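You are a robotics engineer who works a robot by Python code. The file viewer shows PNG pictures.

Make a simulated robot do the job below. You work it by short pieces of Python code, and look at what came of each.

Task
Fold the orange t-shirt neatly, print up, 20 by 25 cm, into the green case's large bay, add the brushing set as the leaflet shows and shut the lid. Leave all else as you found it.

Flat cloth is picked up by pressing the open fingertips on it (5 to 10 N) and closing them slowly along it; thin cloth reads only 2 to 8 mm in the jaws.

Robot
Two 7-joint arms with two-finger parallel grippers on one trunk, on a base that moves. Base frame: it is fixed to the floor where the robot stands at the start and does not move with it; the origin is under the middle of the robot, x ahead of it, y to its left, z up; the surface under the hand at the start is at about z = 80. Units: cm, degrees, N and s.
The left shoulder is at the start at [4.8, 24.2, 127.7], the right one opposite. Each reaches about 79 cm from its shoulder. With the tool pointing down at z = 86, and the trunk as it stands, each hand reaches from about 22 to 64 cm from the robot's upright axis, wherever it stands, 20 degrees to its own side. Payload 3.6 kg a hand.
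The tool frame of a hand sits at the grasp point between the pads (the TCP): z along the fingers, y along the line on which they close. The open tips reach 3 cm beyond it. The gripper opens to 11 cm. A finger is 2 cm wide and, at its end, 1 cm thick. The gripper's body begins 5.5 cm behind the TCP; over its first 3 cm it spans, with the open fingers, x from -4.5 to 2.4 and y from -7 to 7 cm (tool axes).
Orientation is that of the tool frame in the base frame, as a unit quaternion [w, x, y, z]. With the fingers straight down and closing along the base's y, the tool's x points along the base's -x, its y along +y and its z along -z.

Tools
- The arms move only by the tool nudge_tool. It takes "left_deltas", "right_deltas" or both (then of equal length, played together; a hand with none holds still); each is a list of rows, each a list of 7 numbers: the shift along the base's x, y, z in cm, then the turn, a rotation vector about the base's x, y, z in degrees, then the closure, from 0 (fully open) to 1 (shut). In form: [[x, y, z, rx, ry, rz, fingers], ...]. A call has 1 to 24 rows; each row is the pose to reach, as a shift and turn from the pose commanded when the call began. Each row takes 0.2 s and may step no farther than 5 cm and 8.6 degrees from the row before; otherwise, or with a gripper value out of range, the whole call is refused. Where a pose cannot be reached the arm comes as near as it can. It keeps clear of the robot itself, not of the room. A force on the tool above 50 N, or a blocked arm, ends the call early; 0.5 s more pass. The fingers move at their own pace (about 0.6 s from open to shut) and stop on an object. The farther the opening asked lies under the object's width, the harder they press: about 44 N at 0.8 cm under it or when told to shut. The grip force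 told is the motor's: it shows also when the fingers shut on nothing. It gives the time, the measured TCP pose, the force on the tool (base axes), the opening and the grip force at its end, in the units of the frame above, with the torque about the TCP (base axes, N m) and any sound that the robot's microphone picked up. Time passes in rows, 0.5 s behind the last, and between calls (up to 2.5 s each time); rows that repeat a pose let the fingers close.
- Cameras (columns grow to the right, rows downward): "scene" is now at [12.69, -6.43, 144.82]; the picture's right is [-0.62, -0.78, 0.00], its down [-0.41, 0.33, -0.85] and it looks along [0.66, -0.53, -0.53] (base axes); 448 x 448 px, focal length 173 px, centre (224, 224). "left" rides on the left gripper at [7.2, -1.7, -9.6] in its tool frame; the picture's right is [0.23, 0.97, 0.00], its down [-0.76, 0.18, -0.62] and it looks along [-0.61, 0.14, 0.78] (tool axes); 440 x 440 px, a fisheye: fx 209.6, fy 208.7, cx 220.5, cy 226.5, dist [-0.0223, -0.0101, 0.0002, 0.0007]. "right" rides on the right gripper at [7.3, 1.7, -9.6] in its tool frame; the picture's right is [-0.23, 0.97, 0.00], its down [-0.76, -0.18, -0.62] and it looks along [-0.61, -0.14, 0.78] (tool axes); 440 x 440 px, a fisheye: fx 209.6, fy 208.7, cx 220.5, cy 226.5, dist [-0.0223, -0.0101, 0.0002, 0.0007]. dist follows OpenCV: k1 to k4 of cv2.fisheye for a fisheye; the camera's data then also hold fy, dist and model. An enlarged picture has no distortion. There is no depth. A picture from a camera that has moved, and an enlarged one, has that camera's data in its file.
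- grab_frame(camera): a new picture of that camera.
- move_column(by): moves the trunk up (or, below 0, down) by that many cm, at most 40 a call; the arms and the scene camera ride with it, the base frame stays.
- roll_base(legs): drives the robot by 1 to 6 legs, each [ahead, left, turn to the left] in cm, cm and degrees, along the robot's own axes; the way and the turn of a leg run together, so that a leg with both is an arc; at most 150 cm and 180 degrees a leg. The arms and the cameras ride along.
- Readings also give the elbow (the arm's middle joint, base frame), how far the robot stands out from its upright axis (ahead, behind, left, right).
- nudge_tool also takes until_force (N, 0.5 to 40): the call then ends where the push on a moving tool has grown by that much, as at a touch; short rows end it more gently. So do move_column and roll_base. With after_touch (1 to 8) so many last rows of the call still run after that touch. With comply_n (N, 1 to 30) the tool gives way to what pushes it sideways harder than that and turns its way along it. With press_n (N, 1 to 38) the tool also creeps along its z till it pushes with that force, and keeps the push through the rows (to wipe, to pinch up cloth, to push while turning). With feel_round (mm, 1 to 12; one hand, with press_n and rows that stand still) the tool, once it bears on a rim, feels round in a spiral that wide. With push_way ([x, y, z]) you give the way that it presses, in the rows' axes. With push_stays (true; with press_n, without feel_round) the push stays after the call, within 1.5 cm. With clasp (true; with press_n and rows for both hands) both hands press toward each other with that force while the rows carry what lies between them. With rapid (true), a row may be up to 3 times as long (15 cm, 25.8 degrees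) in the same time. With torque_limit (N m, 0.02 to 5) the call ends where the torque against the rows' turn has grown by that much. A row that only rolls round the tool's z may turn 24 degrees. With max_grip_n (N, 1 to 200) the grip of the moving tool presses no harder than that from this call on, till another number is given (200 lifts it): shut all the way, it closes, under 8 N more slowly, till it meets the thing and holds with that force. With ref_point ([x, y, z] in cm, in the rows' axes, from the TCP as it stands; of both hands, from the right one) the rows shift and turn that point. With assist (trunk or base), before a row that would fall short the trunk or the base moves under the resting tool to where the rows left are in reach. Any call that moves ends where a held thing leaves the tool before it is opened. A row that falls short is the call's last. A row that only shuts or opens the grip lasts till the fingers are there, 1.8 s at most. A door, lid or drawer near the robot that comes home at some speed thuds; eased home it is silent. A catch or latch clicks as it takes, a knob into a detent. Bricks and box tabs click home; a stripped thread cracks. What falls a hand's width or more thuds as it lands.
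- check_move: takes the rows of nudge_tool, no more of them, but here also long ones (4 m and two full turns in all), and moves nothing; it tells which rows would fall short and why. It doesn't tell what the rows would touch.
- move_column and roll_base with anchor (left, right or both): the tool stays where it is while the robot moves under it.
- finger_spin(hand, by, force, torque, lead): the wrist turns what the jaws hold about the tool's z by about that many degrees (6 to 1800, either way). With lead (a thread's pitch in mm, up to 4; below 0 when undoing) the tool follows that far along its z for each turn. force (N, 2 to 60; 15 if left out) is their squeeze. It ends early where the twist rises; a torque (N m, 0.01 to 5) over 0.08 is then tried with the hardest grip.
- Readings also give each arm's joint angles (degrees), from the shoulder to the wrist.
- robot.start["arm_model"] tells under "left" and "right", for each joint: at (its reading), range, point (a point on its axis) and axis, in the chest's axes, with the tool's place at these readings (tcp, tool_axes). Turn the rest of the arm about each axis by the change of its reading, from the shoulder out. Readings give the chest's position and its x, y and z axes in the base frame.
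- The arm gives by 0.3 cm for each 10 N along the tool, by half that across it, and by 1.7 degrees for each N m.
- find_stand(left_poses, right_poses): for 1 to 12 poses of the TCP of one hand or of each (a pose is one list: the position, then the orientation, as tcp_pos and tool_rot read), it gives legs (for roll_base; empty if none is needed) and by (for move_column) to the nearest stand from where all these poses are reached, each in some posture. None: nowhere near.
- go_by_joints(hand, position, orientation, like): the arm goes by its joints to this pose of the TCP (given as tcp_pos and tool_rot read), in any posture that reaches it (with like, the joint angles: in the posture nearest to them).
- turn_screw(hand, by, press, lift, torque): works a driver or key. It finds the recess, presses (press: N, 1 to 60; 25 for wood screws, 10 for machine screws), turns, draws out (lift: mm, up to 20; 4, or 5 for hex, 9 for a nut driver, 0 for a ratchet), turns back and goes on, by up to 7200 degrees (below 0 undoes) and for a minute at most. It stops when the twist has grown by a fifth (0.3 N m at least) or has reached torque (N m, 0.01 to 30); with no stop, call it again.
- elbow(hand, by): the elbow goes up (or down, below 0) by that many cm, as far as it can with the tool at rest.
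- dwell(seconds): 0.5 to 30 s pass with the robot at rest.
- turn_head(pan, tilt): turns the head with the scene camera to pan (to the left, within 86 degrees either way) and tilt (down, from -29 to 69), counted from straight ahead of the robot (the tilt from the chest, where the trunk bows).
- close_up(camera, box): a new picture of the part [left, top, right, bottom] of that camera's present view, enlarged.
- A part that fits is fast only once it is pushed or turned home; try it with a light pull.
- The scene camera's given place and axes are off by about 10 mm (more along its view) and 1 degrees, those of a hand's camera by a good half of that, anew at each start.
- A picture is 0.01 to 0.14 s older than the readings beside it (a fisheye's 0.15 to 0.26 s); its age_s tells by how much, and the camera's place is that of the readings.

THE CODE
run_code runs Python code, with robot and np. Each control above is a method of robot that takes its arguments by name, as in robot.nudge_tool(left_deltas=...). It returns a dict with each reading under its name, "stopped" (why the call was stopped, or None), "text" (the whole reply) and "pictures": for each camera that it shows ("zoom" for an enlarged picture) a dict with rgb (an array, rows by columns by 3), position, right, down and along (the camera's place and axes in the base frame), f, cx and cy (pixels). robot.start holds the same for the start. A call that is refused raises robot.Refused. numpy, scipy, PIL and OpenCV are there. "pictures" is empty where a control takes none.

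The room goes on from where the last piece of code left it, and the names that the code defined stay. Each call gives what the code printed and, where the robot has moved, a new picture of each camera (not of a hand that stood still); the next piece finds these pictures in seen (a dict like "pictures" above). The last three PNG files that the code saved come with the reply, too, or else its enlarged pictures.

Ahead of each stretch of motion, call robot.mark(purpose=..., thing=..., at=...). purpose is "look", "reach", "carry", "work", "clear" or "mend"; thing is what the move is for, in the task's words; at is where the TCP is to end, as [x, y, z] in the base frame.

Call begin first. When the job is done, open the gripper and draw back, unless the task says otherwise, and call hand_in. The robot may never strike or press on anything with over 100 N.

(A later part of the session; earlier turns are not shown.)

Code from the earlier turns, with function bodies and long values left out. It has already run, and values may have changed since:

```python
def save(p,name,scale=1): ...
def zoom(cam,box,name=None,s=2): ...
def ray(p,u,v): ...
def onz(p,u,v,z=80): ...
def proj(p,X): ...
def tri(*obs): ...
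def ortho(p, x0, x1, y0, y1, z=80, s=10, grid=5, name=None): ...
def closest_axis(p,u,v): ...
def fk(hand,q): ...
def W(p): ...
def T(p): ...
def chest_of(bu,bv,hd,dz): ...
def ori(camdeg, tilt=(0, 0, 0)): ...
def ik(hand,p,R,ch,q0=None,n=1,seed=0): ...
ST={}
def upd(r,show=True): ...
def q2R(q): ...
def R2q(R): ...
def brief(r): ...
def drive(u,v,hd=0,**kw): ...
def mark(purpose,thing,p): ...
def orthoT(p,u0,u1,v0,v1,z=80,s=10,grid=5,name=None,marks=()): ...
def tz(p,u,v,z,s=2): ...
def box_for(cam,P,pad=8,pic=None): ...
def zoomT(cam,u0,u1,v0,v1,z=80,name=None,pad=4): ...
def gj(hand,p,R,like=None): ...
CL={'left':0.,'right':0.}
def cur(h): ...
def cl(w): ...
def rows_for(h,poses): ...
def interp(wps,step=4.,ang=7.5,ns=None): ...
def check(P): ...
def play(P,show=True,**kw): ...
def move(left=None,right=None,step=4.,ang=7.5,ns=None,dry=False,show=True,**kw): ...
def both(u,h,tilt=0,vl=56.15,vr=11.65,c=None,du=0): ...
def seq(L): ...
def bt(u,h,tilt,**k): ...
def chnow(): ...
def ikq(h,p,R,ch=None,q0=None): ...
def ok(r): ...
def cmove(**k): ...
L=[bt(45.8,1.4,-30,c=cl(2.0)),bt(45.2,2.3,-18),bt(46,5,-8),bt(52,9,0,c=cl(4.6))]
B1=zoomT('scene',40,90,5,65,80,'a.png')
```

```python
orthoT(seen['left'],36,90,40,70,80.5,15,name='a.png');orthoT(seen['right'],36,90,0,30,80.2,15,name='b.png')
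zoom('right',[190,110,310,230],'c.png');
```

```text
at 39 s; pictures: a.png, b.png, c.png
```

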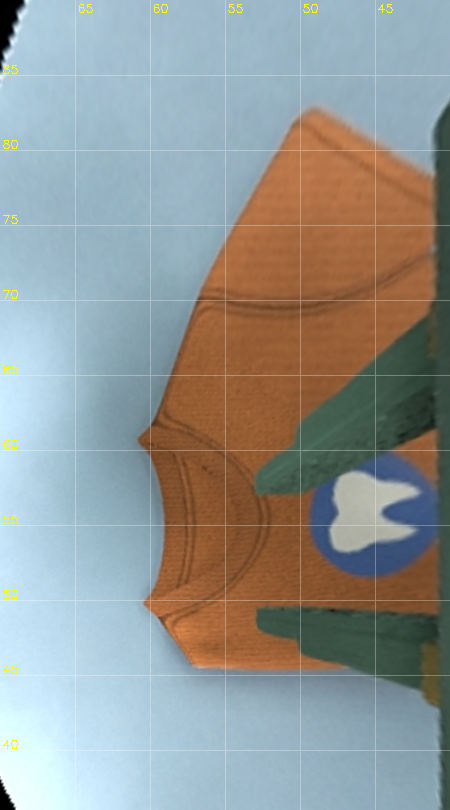

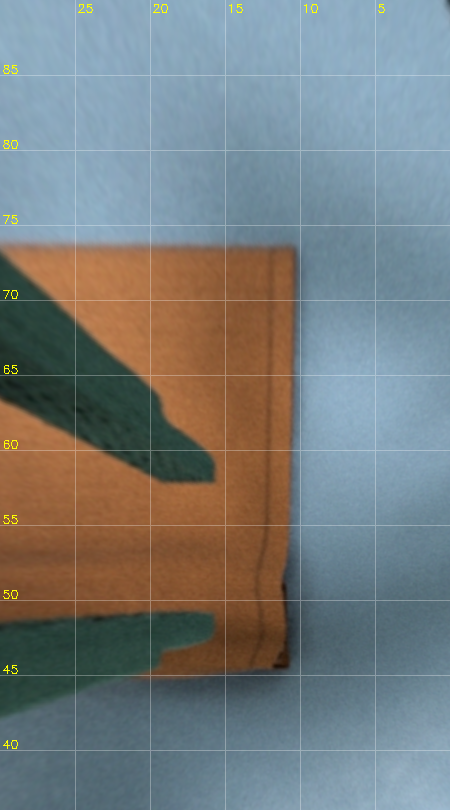

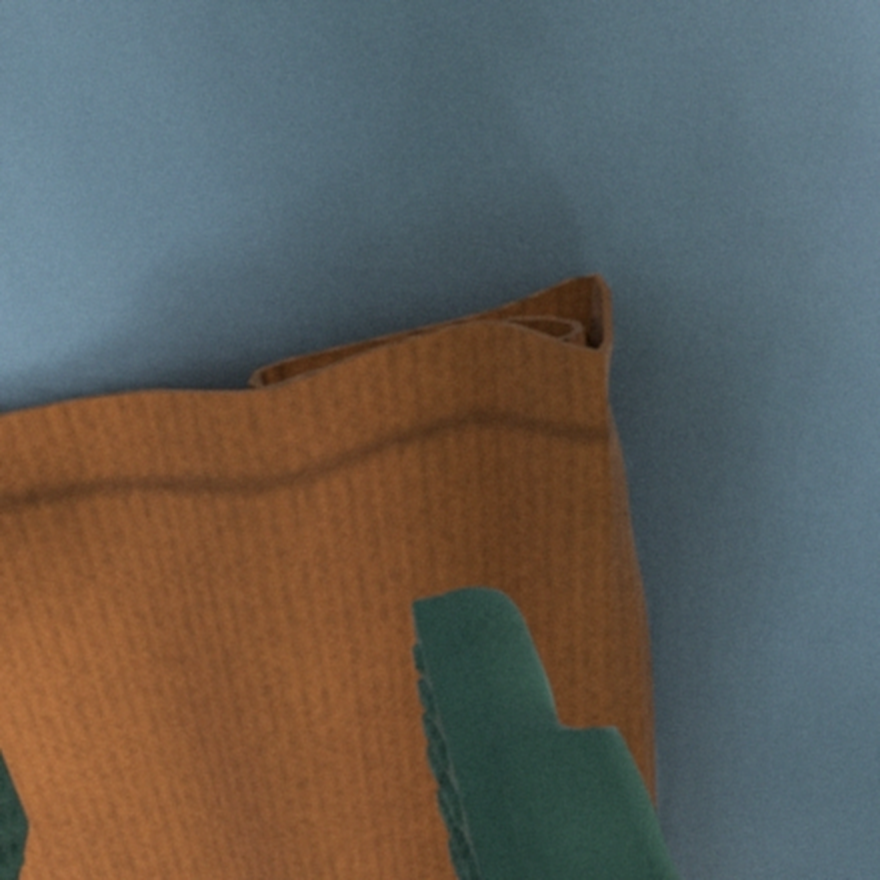

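```python
mark('reach','orange t-shirt, far fold line',[65.6,11.9,83.1])
k=dict(vl=56.1,vr=11.9)
r=cmove(**seq([both(60,7,**k),both(64.8,3.5,**k),both(65.6,0.5,**k)]),ns=[2,2,2])
c=cl(4.6)
r=upd(robot.nudge_tool(left_deltas=[[0,0,0,0,0,0,c]]*5,right_deltas=[[0,0,0,0,0,0,c]]*5,press_n=7))
orthoT(robot.grab_frame(camera='left')['pictures']['left'],40,90,45,70,80.3,15,name='a.png');orthoT(robot.grab_frame(camera='right')['pictures']['right'],40,90,0,25,80.2,15,name='b.png');
```

```text
CHECK 6 rows: every row is in reach
t 40.8 stopped: None
  left T [65.63, 56.09, 84.01] z [0.0, 0.0, -1.0] x [0.0, 1.0, 0.0] F [-0.1, -0.1, 0.3] w 4.58 g 0.0 q [61.0, 36.0, -64.0, 85.0, 96.0, -109.0, -12.0] el [43.0, 74.0, 105.0]
  right T [65.64, 11.89, 83.55] z [-0.0, 0.01, -1.0] x [0.01, -1.0, -0.01] F [-0.1, 0.0, 0.2] w 4.62 g 0.0 q [61.0, 34.0, -64.0, 83.0, 95.0, -109.0, -13.0] el [43.0, -6.0, 104.0]
  > left joints allow a turn about the tool's z of: [160.0, -180.0]
  > right joints allow a turn about the tool's z of: [180.0, -160.0]
  base [13.2 33.7] -0.3 chest z 119.86
t 42.0 stopped: None
  left T [65.6, 56.09, 83.61] z [0.0, 0.0, -1.0] x [0.0, 1.0, 0.0] F [-0.9, 0.3, 7.0] w 4.58 g 0.1 q [61.0, 35.0, -64.0, 84.0, 95.0, -108.0, -13.0] el [43.0, 74.0, 104.0]
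  right T [65.63, 11.87, 83.02] z [-0.0, 0.01, -1.0] x [0.0, -1.0, -0.01] F [-1.0, -0.4, 8.0] w 4.62 g 0.0 q [61.0, 33.0, -64.0, 82.0, 94.0, -108.0, -14.0] el [43.0, -6.0, 104.0]
  > left_mean force: [-0.31, 0.22, 4.42]
  > right_mean force: [0.08, -0.17, 3.68]
  > left joints allow a turn about the tool's z of: [160.0, -180.0]
  > right joints allow a turn about the tool's z of: [180.0, -150.0]
  base [13.2 33.7] -0.3 chest z 119.84
at 42 s; pictures: scene, right, left, a.png, b.png
```

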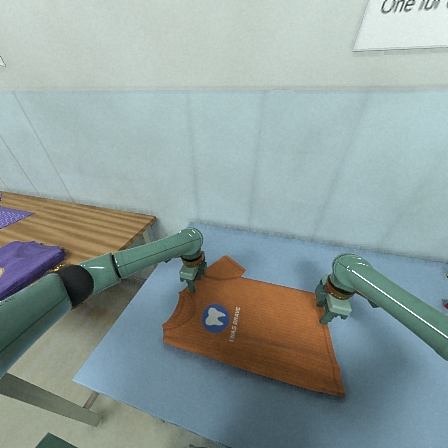

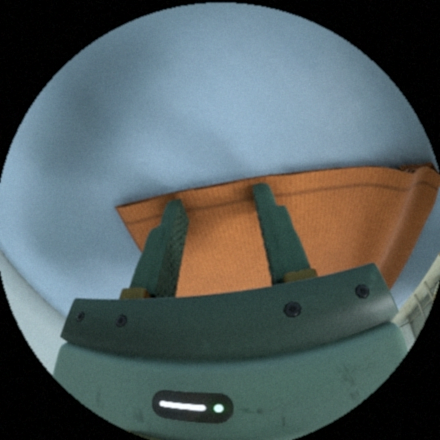

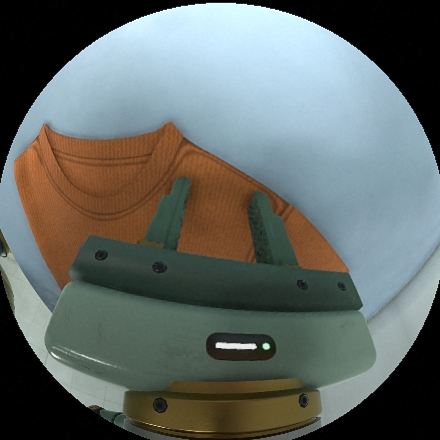

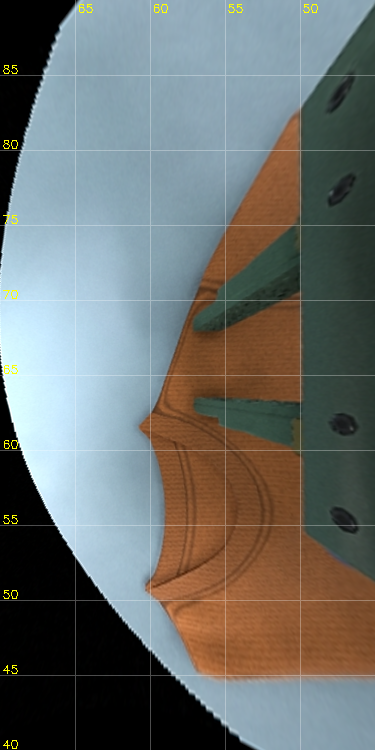

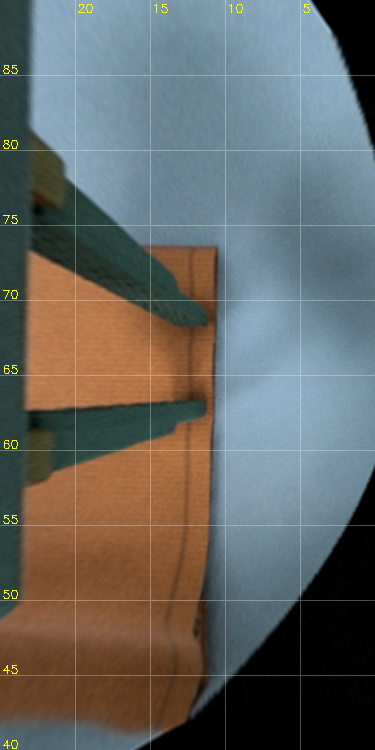

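```python
def pinch(w0,shift={},n=10,hands=('left','right'),press=7):
    kw={}
    for h in hands:
        s=W(shift.get(h,[0,0,0]));rows=[]
        for t in list(np.linspace(0,1,n+1)[1:])+[1,1]:
            rows.append([float(s[0]*t),float(s[1]*t),0,0,0,0,float(cl(w0)+(1-cl(w0))*t)])
        kw[h+'_deltas']=rows;CL[h]=1.
    return upd(robot.nudge_tool(press_n=press,**kw))
mark('work','pinch the orange t-shirt',[63.6,11.9,83.1])
r=pinch(4.6,{'left':[-2.0,0,0],'right':[-2.0,0,0]})
zoom('right',[150,140,290,280],'a.png');zoom('left',[150,140,290,280],'b.png');
k=dict(vl=56.25,vr=11.75)
LU=[bt(63.3,2.5,0,**k),bt(61.3,8,3,**k),bt(57.5,12.8,6,**k),bt(52.5,16.2,9,**k),bt(47.5,17.3,10,**k),bt(45,17.0,10,**k)]
LD=[bt(45.5,15,10,**k),bt(50,11.8,14,**k),bt(54.3,8.3,20,**k),bt(57.5,5.4,25,**k),bt(59,4.5,27,**k),bt(62.5,4.2,28,**k),bt(64,2.8,29,**k),bt(65.1,1.3,30,**k)]
move(**seq(LU+LD),step=2,dry=True);
```

```text
t 44.6 stopped: None
  left T [63.74, 56.08, 83.61] z [0.0, -0.01, -1.0] x [-0.01, 1.0, -0.01] F [1.8, -0.6, 7.7] w 0.4 g 14.3 q [60.0, 38.0, -65.0, 90.0, 96.0, -108.0, -10.0] el [42.0, 75.0, 104.0]
  right T [63.77, 11.89, 83.02] z [0.0, 0.0, -1.0] x [0.0, -1.0, -0.0] F [1.8, 0.6, 7.2] w 0.47 g 4.9 q [59.0, 36.0, -65.0, 88.0, 94.0, -108.0, -10.0] el [42.0, -7.0, 104.0]
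  > left_mean force: [1.72, -0.52, 7.4]
  > right_mean force: [1.64, 0.66, 7.17]
  > left joints allow a turn about the tool's z of: [160.0, -180.0]
  > right joints allow a turn about the tool's z of: [180.0, -160.0]
  base [13.2 33.7] -0.3 chest z 119.83
CHECK 35 rows: every row is in reach
at 45 s; pictures: scene, right, left, a.png, b.png
```

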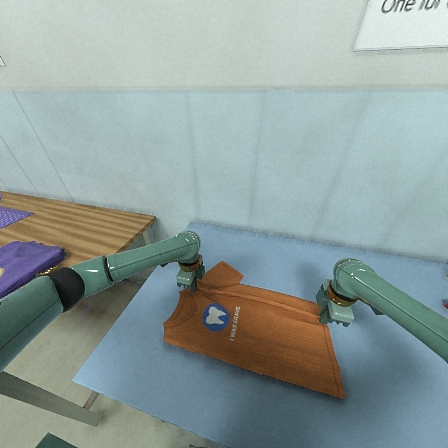

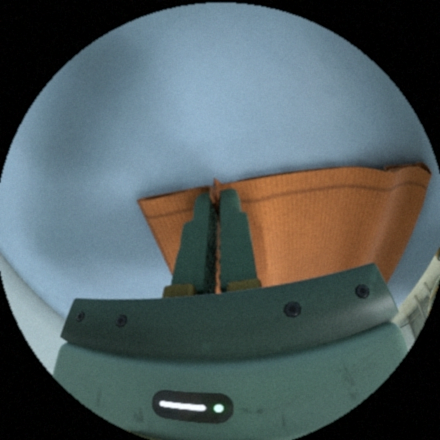

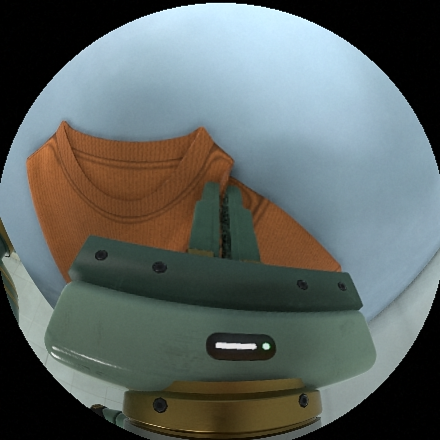

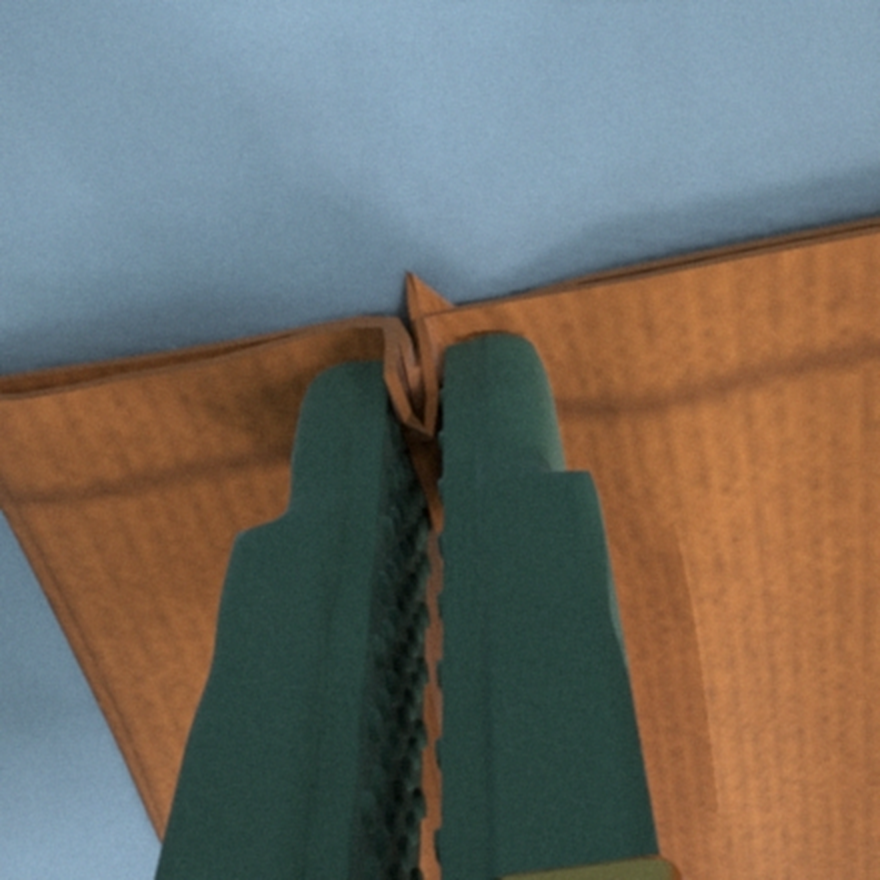

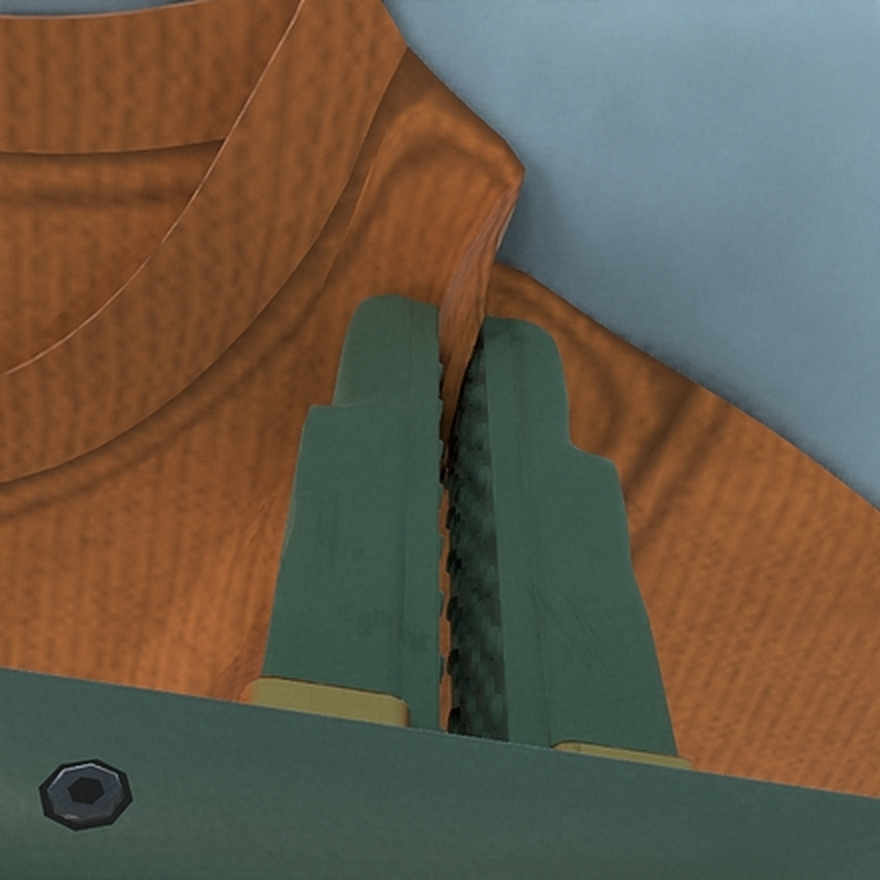

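```python
r=upd(robot.dwell(seconds=0.5))
assert ST['left_grip_force']>30 and ST['right_grip_force']>30
mark('work','fold the far side of the t-shirt under',[45,11.75,100])
r=move(**seq(LU),step=1.8)
zoom('right',[130,90,330,290],'a.png');zoom('left',[110,80,310,280],'b.png');zoomT('scene',40,65,8,62,88,'c.png');
```

```text
t 45.2 stopped: None
  left T [63.74, 56.08, 83.61] z [0.0, -0.01, -1.0] x [-0.01, 1.0, -0.01] F [1.8, -0.6, 7.7] w 0.4 g 14.5 q [60.0, 38.0, -65.0, 90.0, 96.0, -108.0, -10.0] el [42.0, 75.0, 104.0]
  right T [63.77, 11.89, 83.02] z [0.0, 0.0, -1.0] x [0.0, -1.0, -0.0] F [1.7, 0.8, 7.2] w 0.47 g 4.3 q [59.0, 36.0, -65.0, 88.0, 94.0, -108.0, -10.0] el [42.0, -7.0, 104.0]
  > left_mean force: [1.77, -0.67, 7.49]
  > right_mean force: [1.69, 0.74, 7.2]
  base [13.2 33.7] -0.3 chest z 119.83
Traceback (most recent call last):
  File "code29", line 2, in <module>
    assert ST['left_grip_force']>30 and ST['right_grip_force']>30
           ^^^^^^^^^^^^^^^^^^^^^^^^^^^^^^^^^^^^^^^^^^^^^^^^^^^^^^
AssertionError
at 45 s; pictures: scene
```

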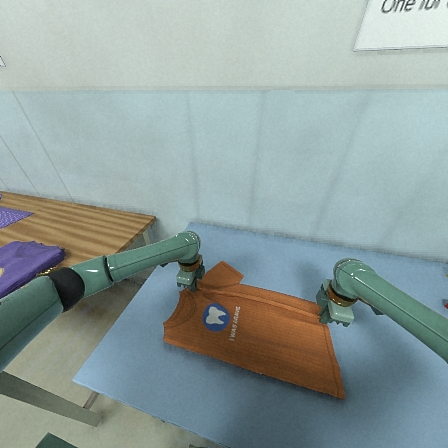

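```python
print(cl(4.6)+(1-cl(4.6))*1)
r=upd(robot.nudge_tool(left_deltas=[[0,0,0,0,0,0,1]]*2,right_deltas=[[0,0,0,0,0,0,1]]*2))
```

```text
1.0
t 45.6 stopped: None
  left T [63.74, 56.08, 83.61] z [0.0, -0.01, -1.0] x [-0.01, 1.0, -0.01] F [1.5, -0.7, 7.4] w 0.4 g 14.5 q [60.0, 38.0, -65.0, 90.0, 96.0, -108.0, -10.0] el [42.0, 75.0, 104.0]
  right T [63.77, 11.89, 83.02] z [0.0, 0.0, -1.0] x [0.0, -1.0, -0.0] F [1.7, 0.9, 7.2] w 0.47 g 4.8 q [59.0, 36.0, -65.0, 88.0, 94.0, -108.0, -10.0] el [42.0, -7.0, 104.0]
  > left_mean force: [1.76, -0.68, 7.4]
  > right_mean force: [1.67, 0.77, 7.16]
  > left joints allow a turn about the tool's z of: [160.0, -180.0]
  > right joints allow a turn about the tool's z of: [180.0, -160.0]
  base [13.2 33.7] -0.3 chest z 119.83
at 46 s; pictures: scene
```

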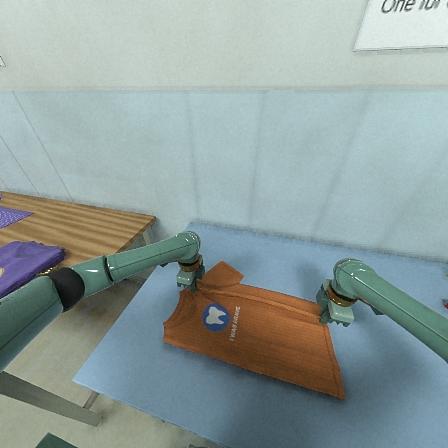

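```python
mark('mend','tighten the pinch on the t-shirt',[63.7,11.9,83.0])
rows=[[0,0,0,0,0,0,cl(0.85)],[0,0,0,0,0,0,1],[0,0,0,0,0,0,1]]
r=upd(robot.nudge_tool(left_deltas=rows,right_deltas=rows))
zoom('right',[150,140,290,280],'a.png');zoom('left',[150,140,290,280],'b.png');
```

```text
t 48.1 stopped: None
  left T [63.8, 56.05, 83.67] z [0.0, -0.01, -1.0] x [-0.01, 1.0, -0.01] F [0.2, -0.3, 1.5] w 0.34 g 33.5 q [60.0, 38.0, -65.0, 90.0, 96.0, -108.0, -10.0] el [42.0, 75.0, 104.0]
  right T [63.82, 11.91, 83.06] z [-0.0, 0.01, -1.0] x [0.0, -1.0, -0.01] F [0.2, 0.6, 1.2] w 0.34 g 27.9 q [60.0, 36.0, -65.0, 88.0, 95.0, -108.0, -10.0] el [42.0, -7.0, 104.0]
  > left_mean force: [0.11, -0.2, 1.4]
  > right_mean force: [-0.03, 0.49, 1.27]
  > left joints allow a turn about the tool's z of: [160.0, -180.0]
  > right joints allow a turn about the tool's z of: [180.0, -160.0]
  base [13.2 33.7] -0.3 chest z 119.84
at 48 s; pictures: scene, a.png, b.png
```

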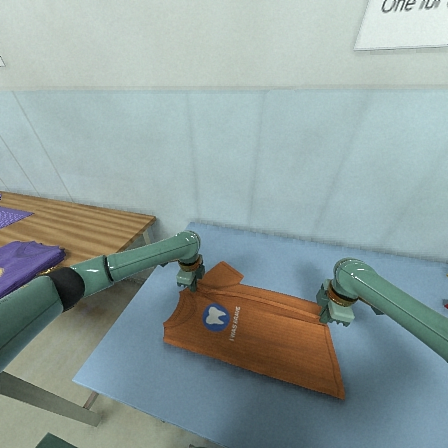

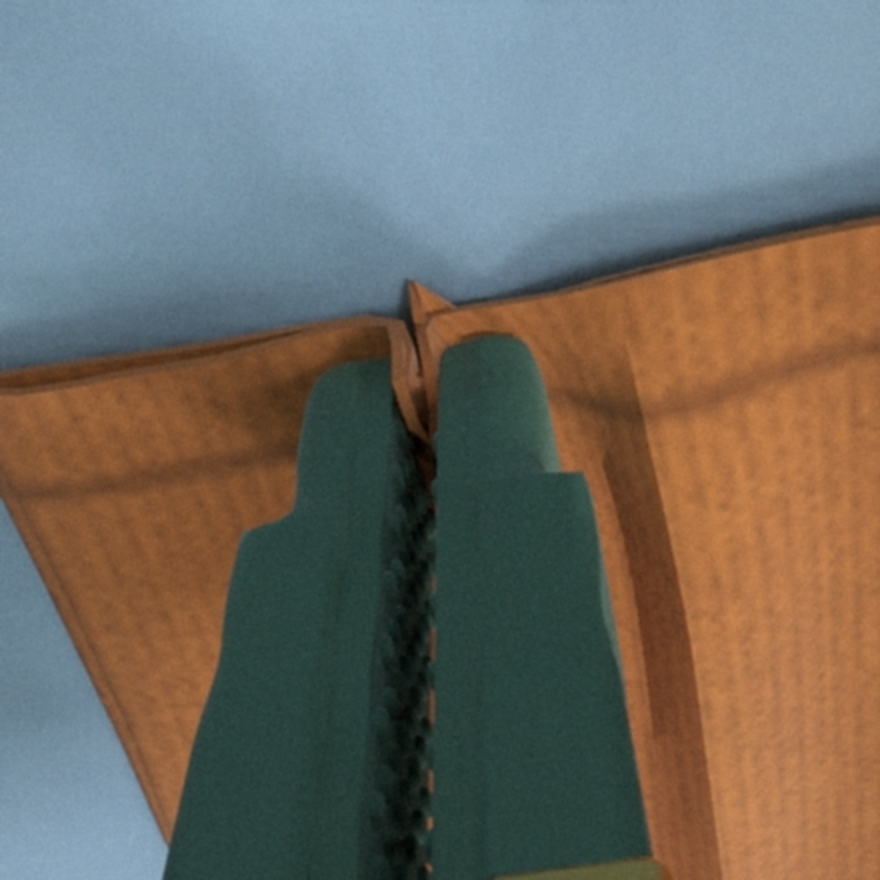

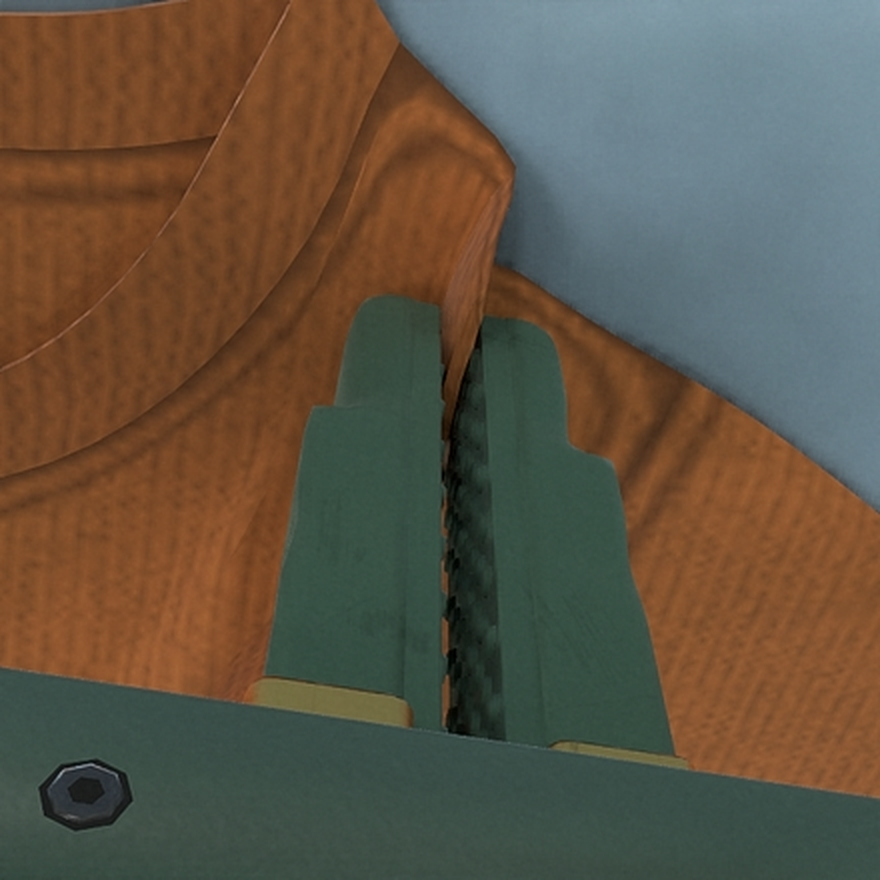

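```python
mark('work','fold the far side of the t-shirt under',[45,11.75,100])
r=move(**seq(LU),step=1.8)
zoom('right',[130,90,330,290],'a.png');zoom('left',[110,80,310,280],'b.png');zoomT('scene',40,65,8,62,88,'c.png');
```

```text
t 52.4 stopped: None
  left T [44.81, 56.24, 100.13] z [-0.17, 0.0, -0.98] x [0.0, 1.0, 0.0] F [0.3, -0.3, 0.0] w 0.34 g 32.7 q [83.0, 59.0, -75.0, 136.0, 139.0, -123.0, 30.0] el [38.0, 83.0, 116.0]
  right T [44.75, 11.77, 99.62] z [-0.18, -0.0, -0.98] x [0.0, -1.0, 0.0] F [0.3, 0.7, 0.0] w 0.34 g 27.7 q [82.0, 57.0, -75.0, 136.0, 138.0, -123.0, 31.0] el [39.0, -15.0, 115.0]
  > left joints allow a turn about the tool's z of: [230.0, -170.0]
  > right joints allow a turn about the tool's z of: [170.0, -230.0]
  base [13.2 33.7] -0.3 chest z 119.92
at 54 s; pictures: scene, right, left, a.png, b.png, c.png
```

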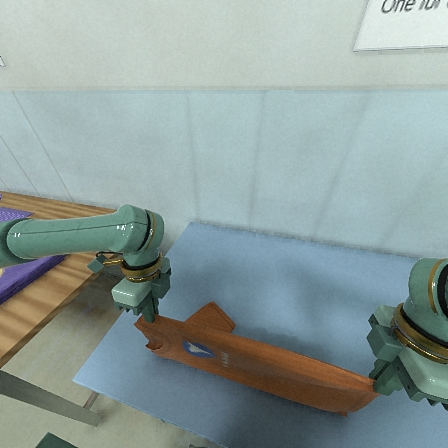

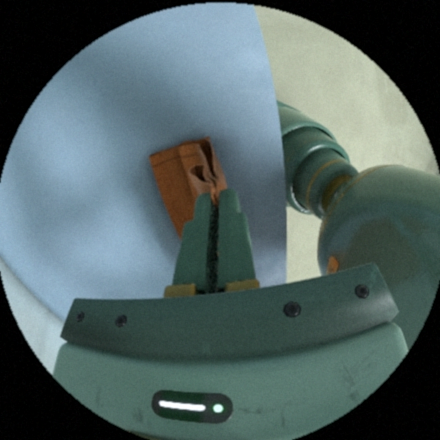

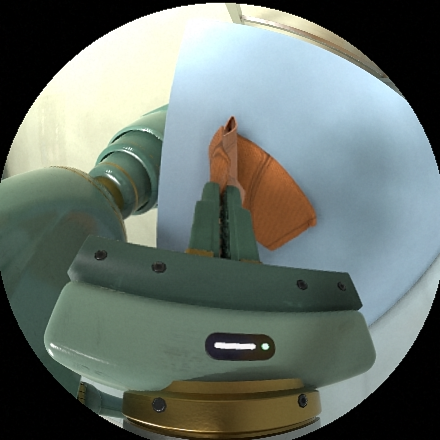

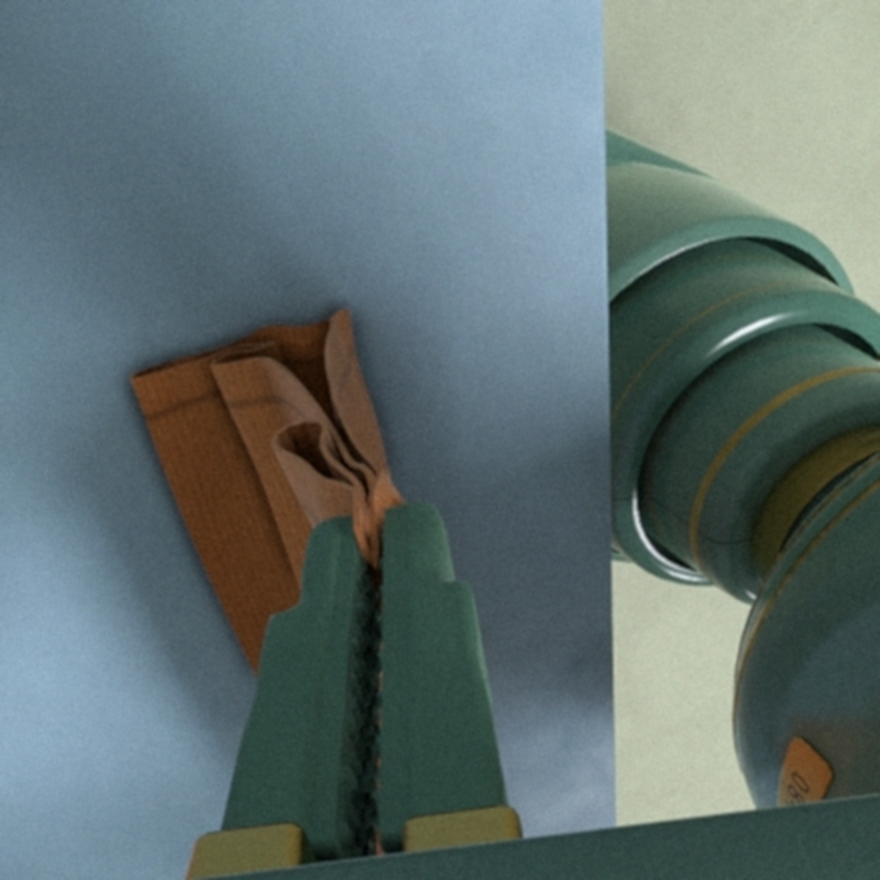

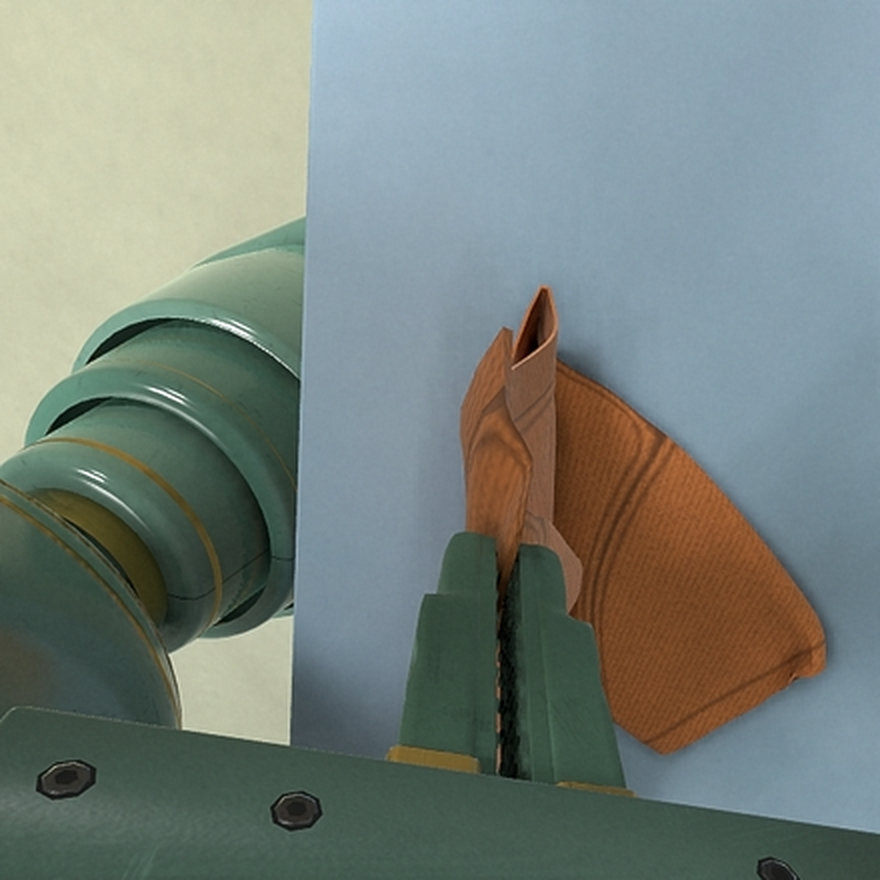

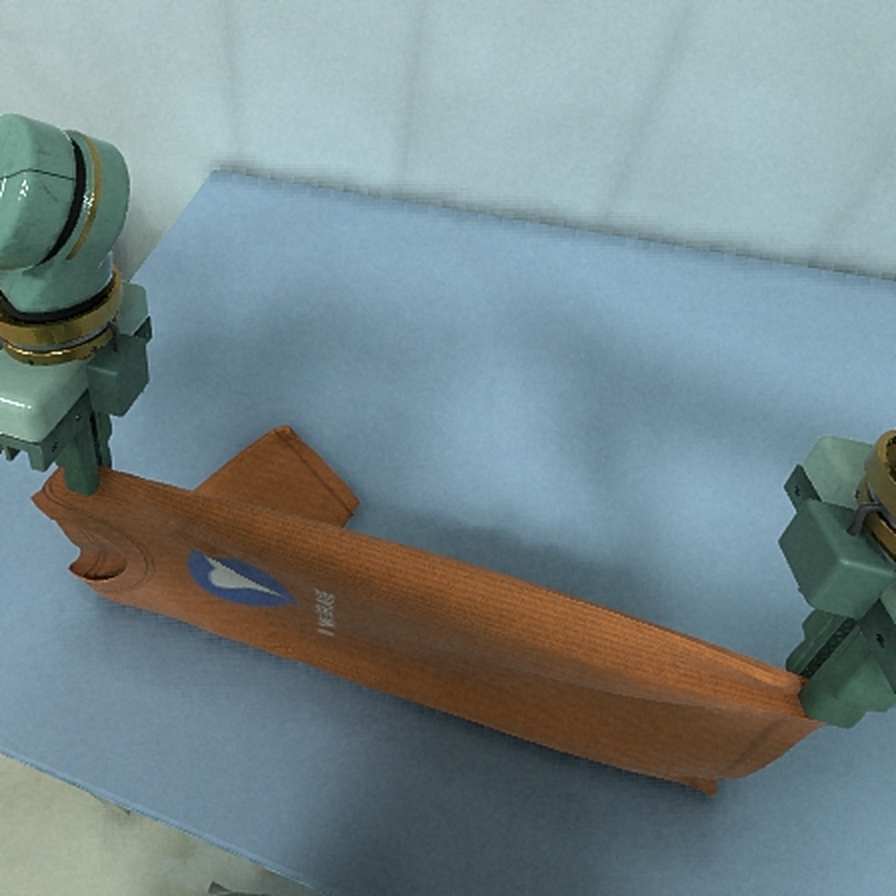

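```python
mark('work','fold the far side of the t-shirt under',[65.1,11.75,84])
r=cmove(**seq(LD[:5]),step=1.5)
zoom('right',[150,110,350,310],'a.png');zoom('left',[90,80,290,280],'b.png');zoomT('scene',40,68,8,62,82,'c.png');
```

```text
CHECK 15 rows: every row is in reach
t 57.3 stopped: None
  left T [58.98, 56.24, 87.79] z [-0.46, 0.0, -0.89] x [0.0, 1.0, 0.0] F [0.7, 0.5, -0.5] w 0.34 g 32.7 q [73.0, 36.0, -79.0, 80.0, 136.0, -130.0, 1.0] el [45.0, 74.0, 109.0]
  right T [59.03, 11.74, 87.31] z [-0.45, -0.0, -0.89] x [0.0, -1.0, 0.0] F [0.2, 0.6, 0.2] w 0.34 g 27.9 q [73.0, 34.0, -78.0, 79.0, 135.0, -129.0, 1.0] el [45.0, -6.0, 109.0]
  > left joints allow a turn about the tool's z of: [190.0, -210.0]
  > right joints allow a turn about the tool's z of: [210.0, -190.0]
  base [13.2 33.7] -0.3 chest z 119.93
at 58 s; pictures: scene, right, left, a.png, b.png, c.png
```

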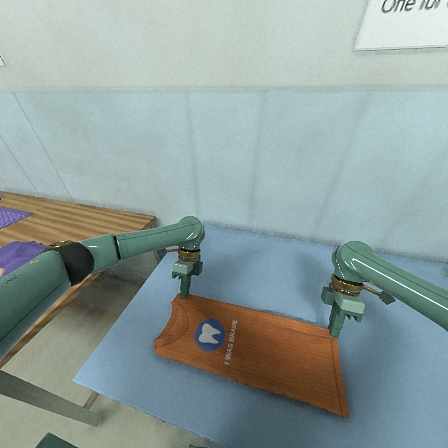

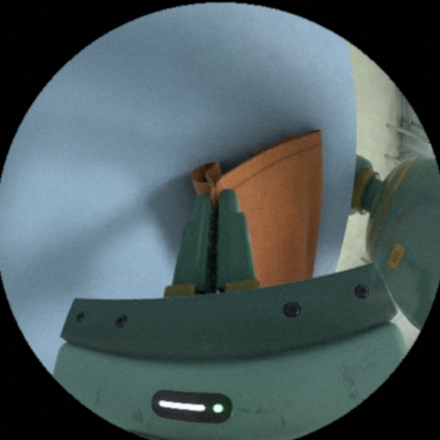

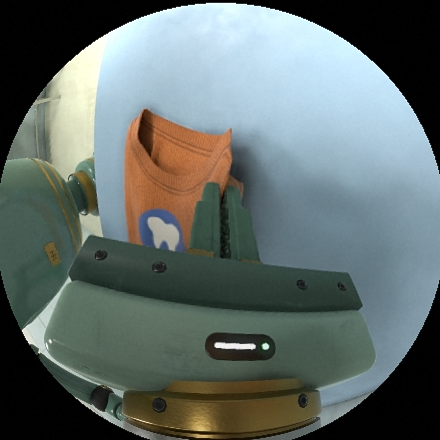

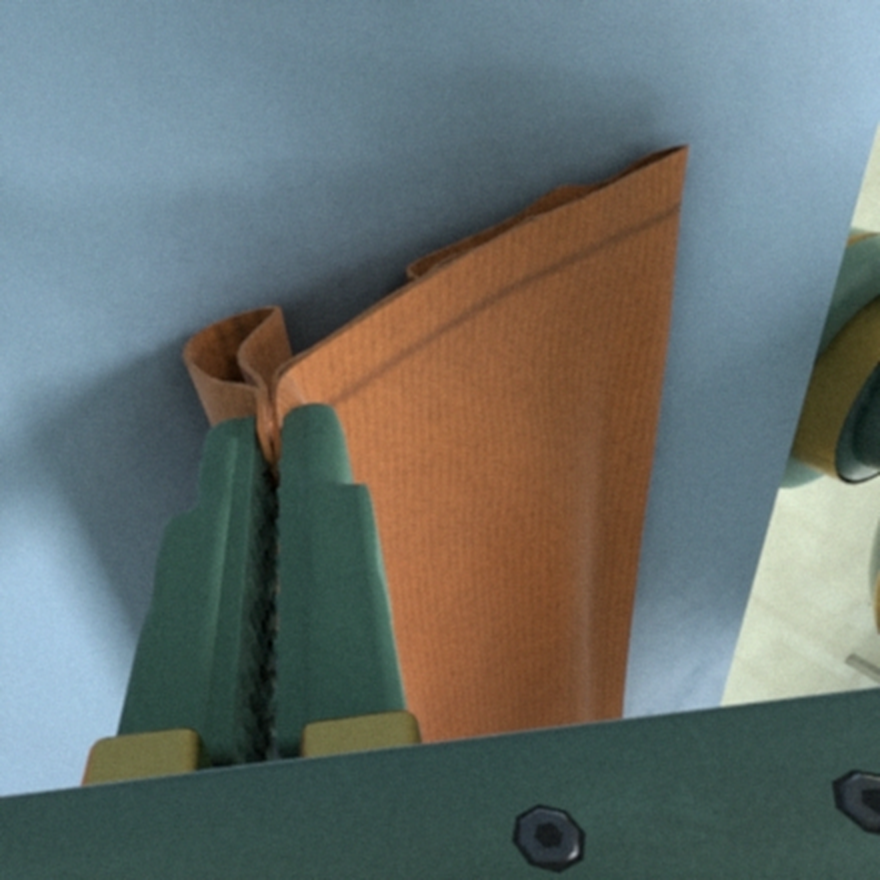

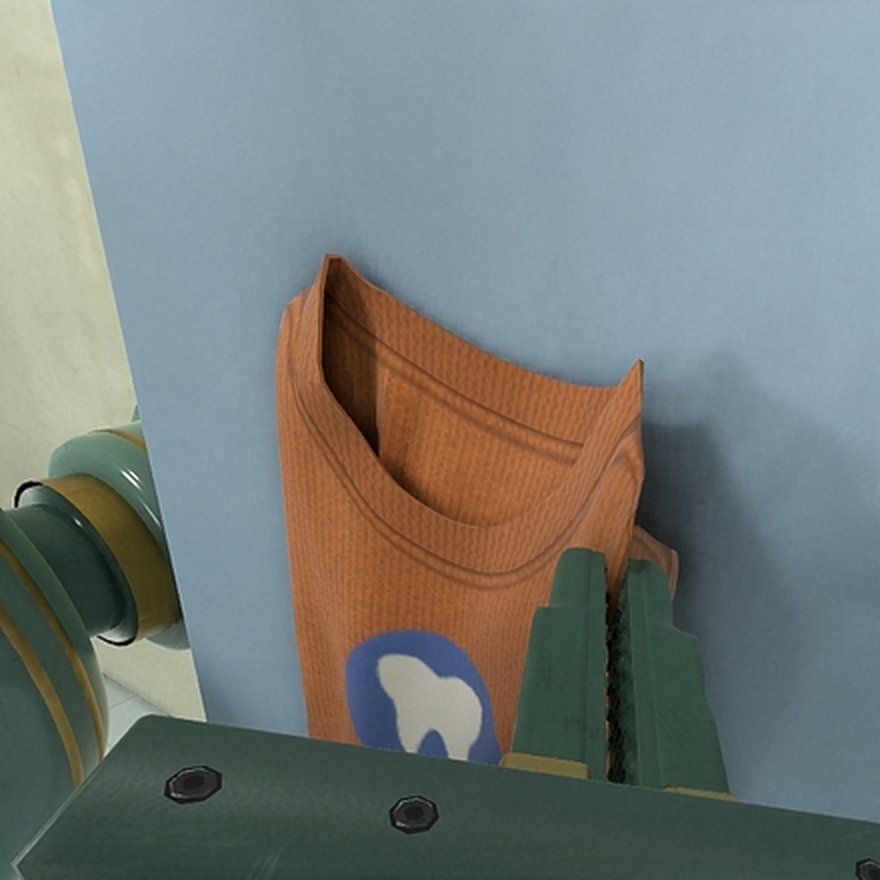

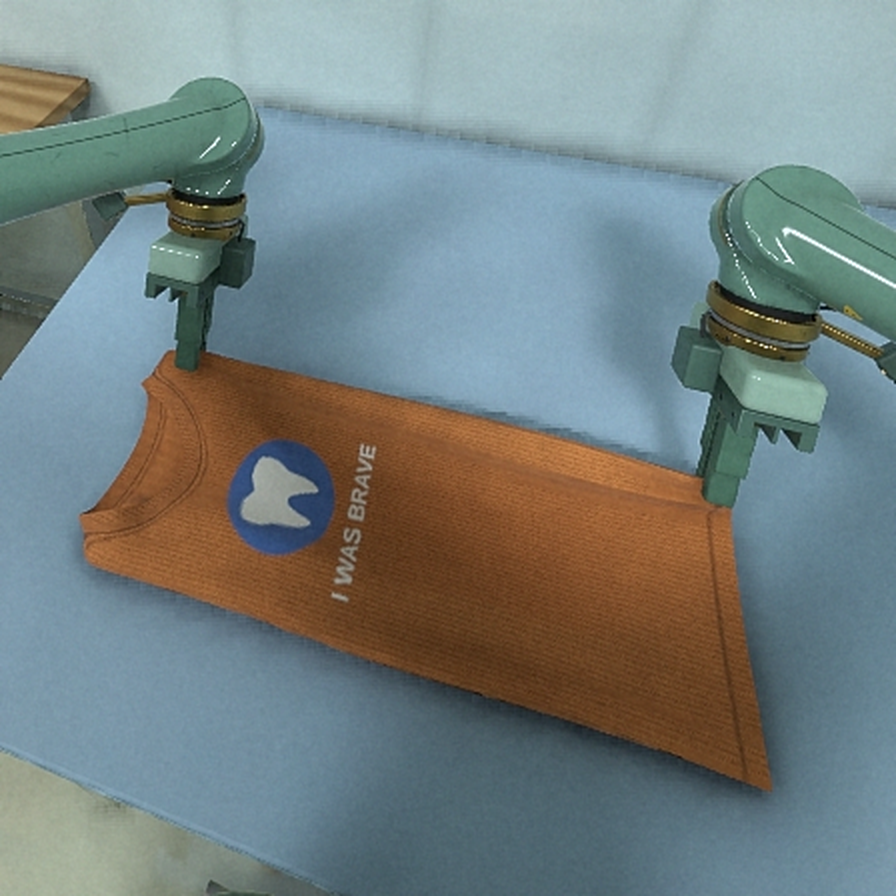

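```python
B1=zoomT('scene',38,70,5,65,80)
orthoT(B1,33,75,2,70,80.6,12,name='a.png')
p=zoom('right',[150,110,350,310]);orthoT(p,35,70,0,25,80.3,20,name='b.png')
p=zoom('left',[90,80,290,280]);orthoT(p,35,70,42,67,80.6,20,name='c.png');
```

```text
at 58 s; pictures: a.png, b.png, c.png
```

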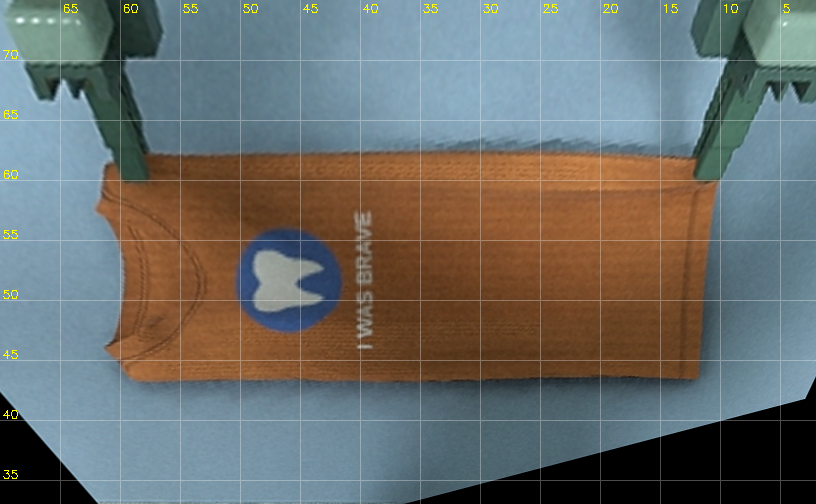

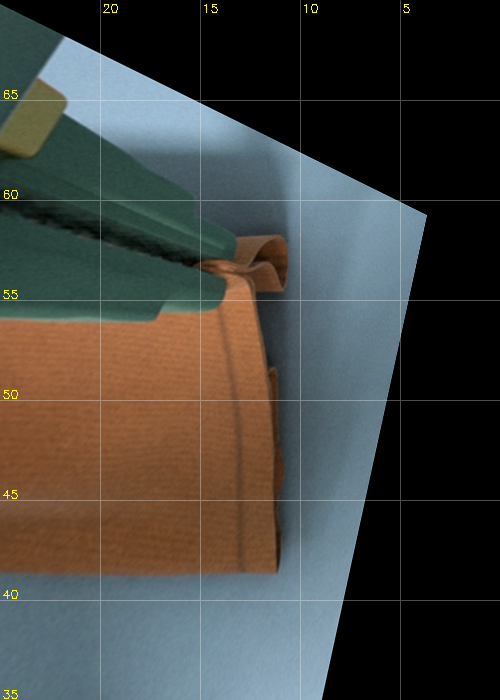

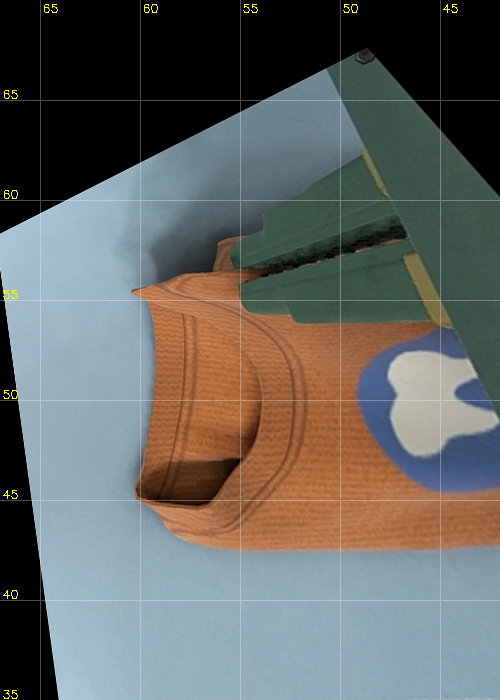

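```python
r=cmove(**seq([bt(62.2,4.0,28,**k),bt(63.5,2.7,29,**k),bt(64.5,1.5,30,**k)]),step=1.0)
B1=zoomT('scene',38,70,5,65,80)
orthoT(B1,33,75,2,70,80.8,12,name='a.png')
zoom('right',[150,110,350,310],'b.png');zoom('left',[60,80,280,300],'c.png');
```

```text
CHECK 8 rows: every row is in reach
t 59.7 stopped: None
  left T [64.52, 56.31, 84.63] z [-0.5, -0.0, -0.87] x [-0.0, 1.0, 0.0] F [0.7, 0.2, -0.3] w 0.34 g 32.8 q [73.0, 22.0, -75.0, 50.0, 132.0, -134.0, -12.0] el [48.0, 67.0, 108.0]
  right T [64.51, 11.74, 84.11] z [-0.5, 0.0, -0.87] x [-0.0, -1.0, 0.0] F [0.1, 0.8, 0.3] w 0.34 g 27.8 q [73.0, 20.0, -76.0, 47.0, 132.0, -133.0, -14.0] el [48.0, 2.0, 108.0]
  > left joints allow a turn about the tool's z of: [180.0, -210.0]
  > right joints allow a turn about the tool's z of: [210.0, -170.0]
  base [13.2 33.7] -0.3 chest z 119.91
at 60 s; pictures: scene, right, left, a.png, b.png, c.png
```

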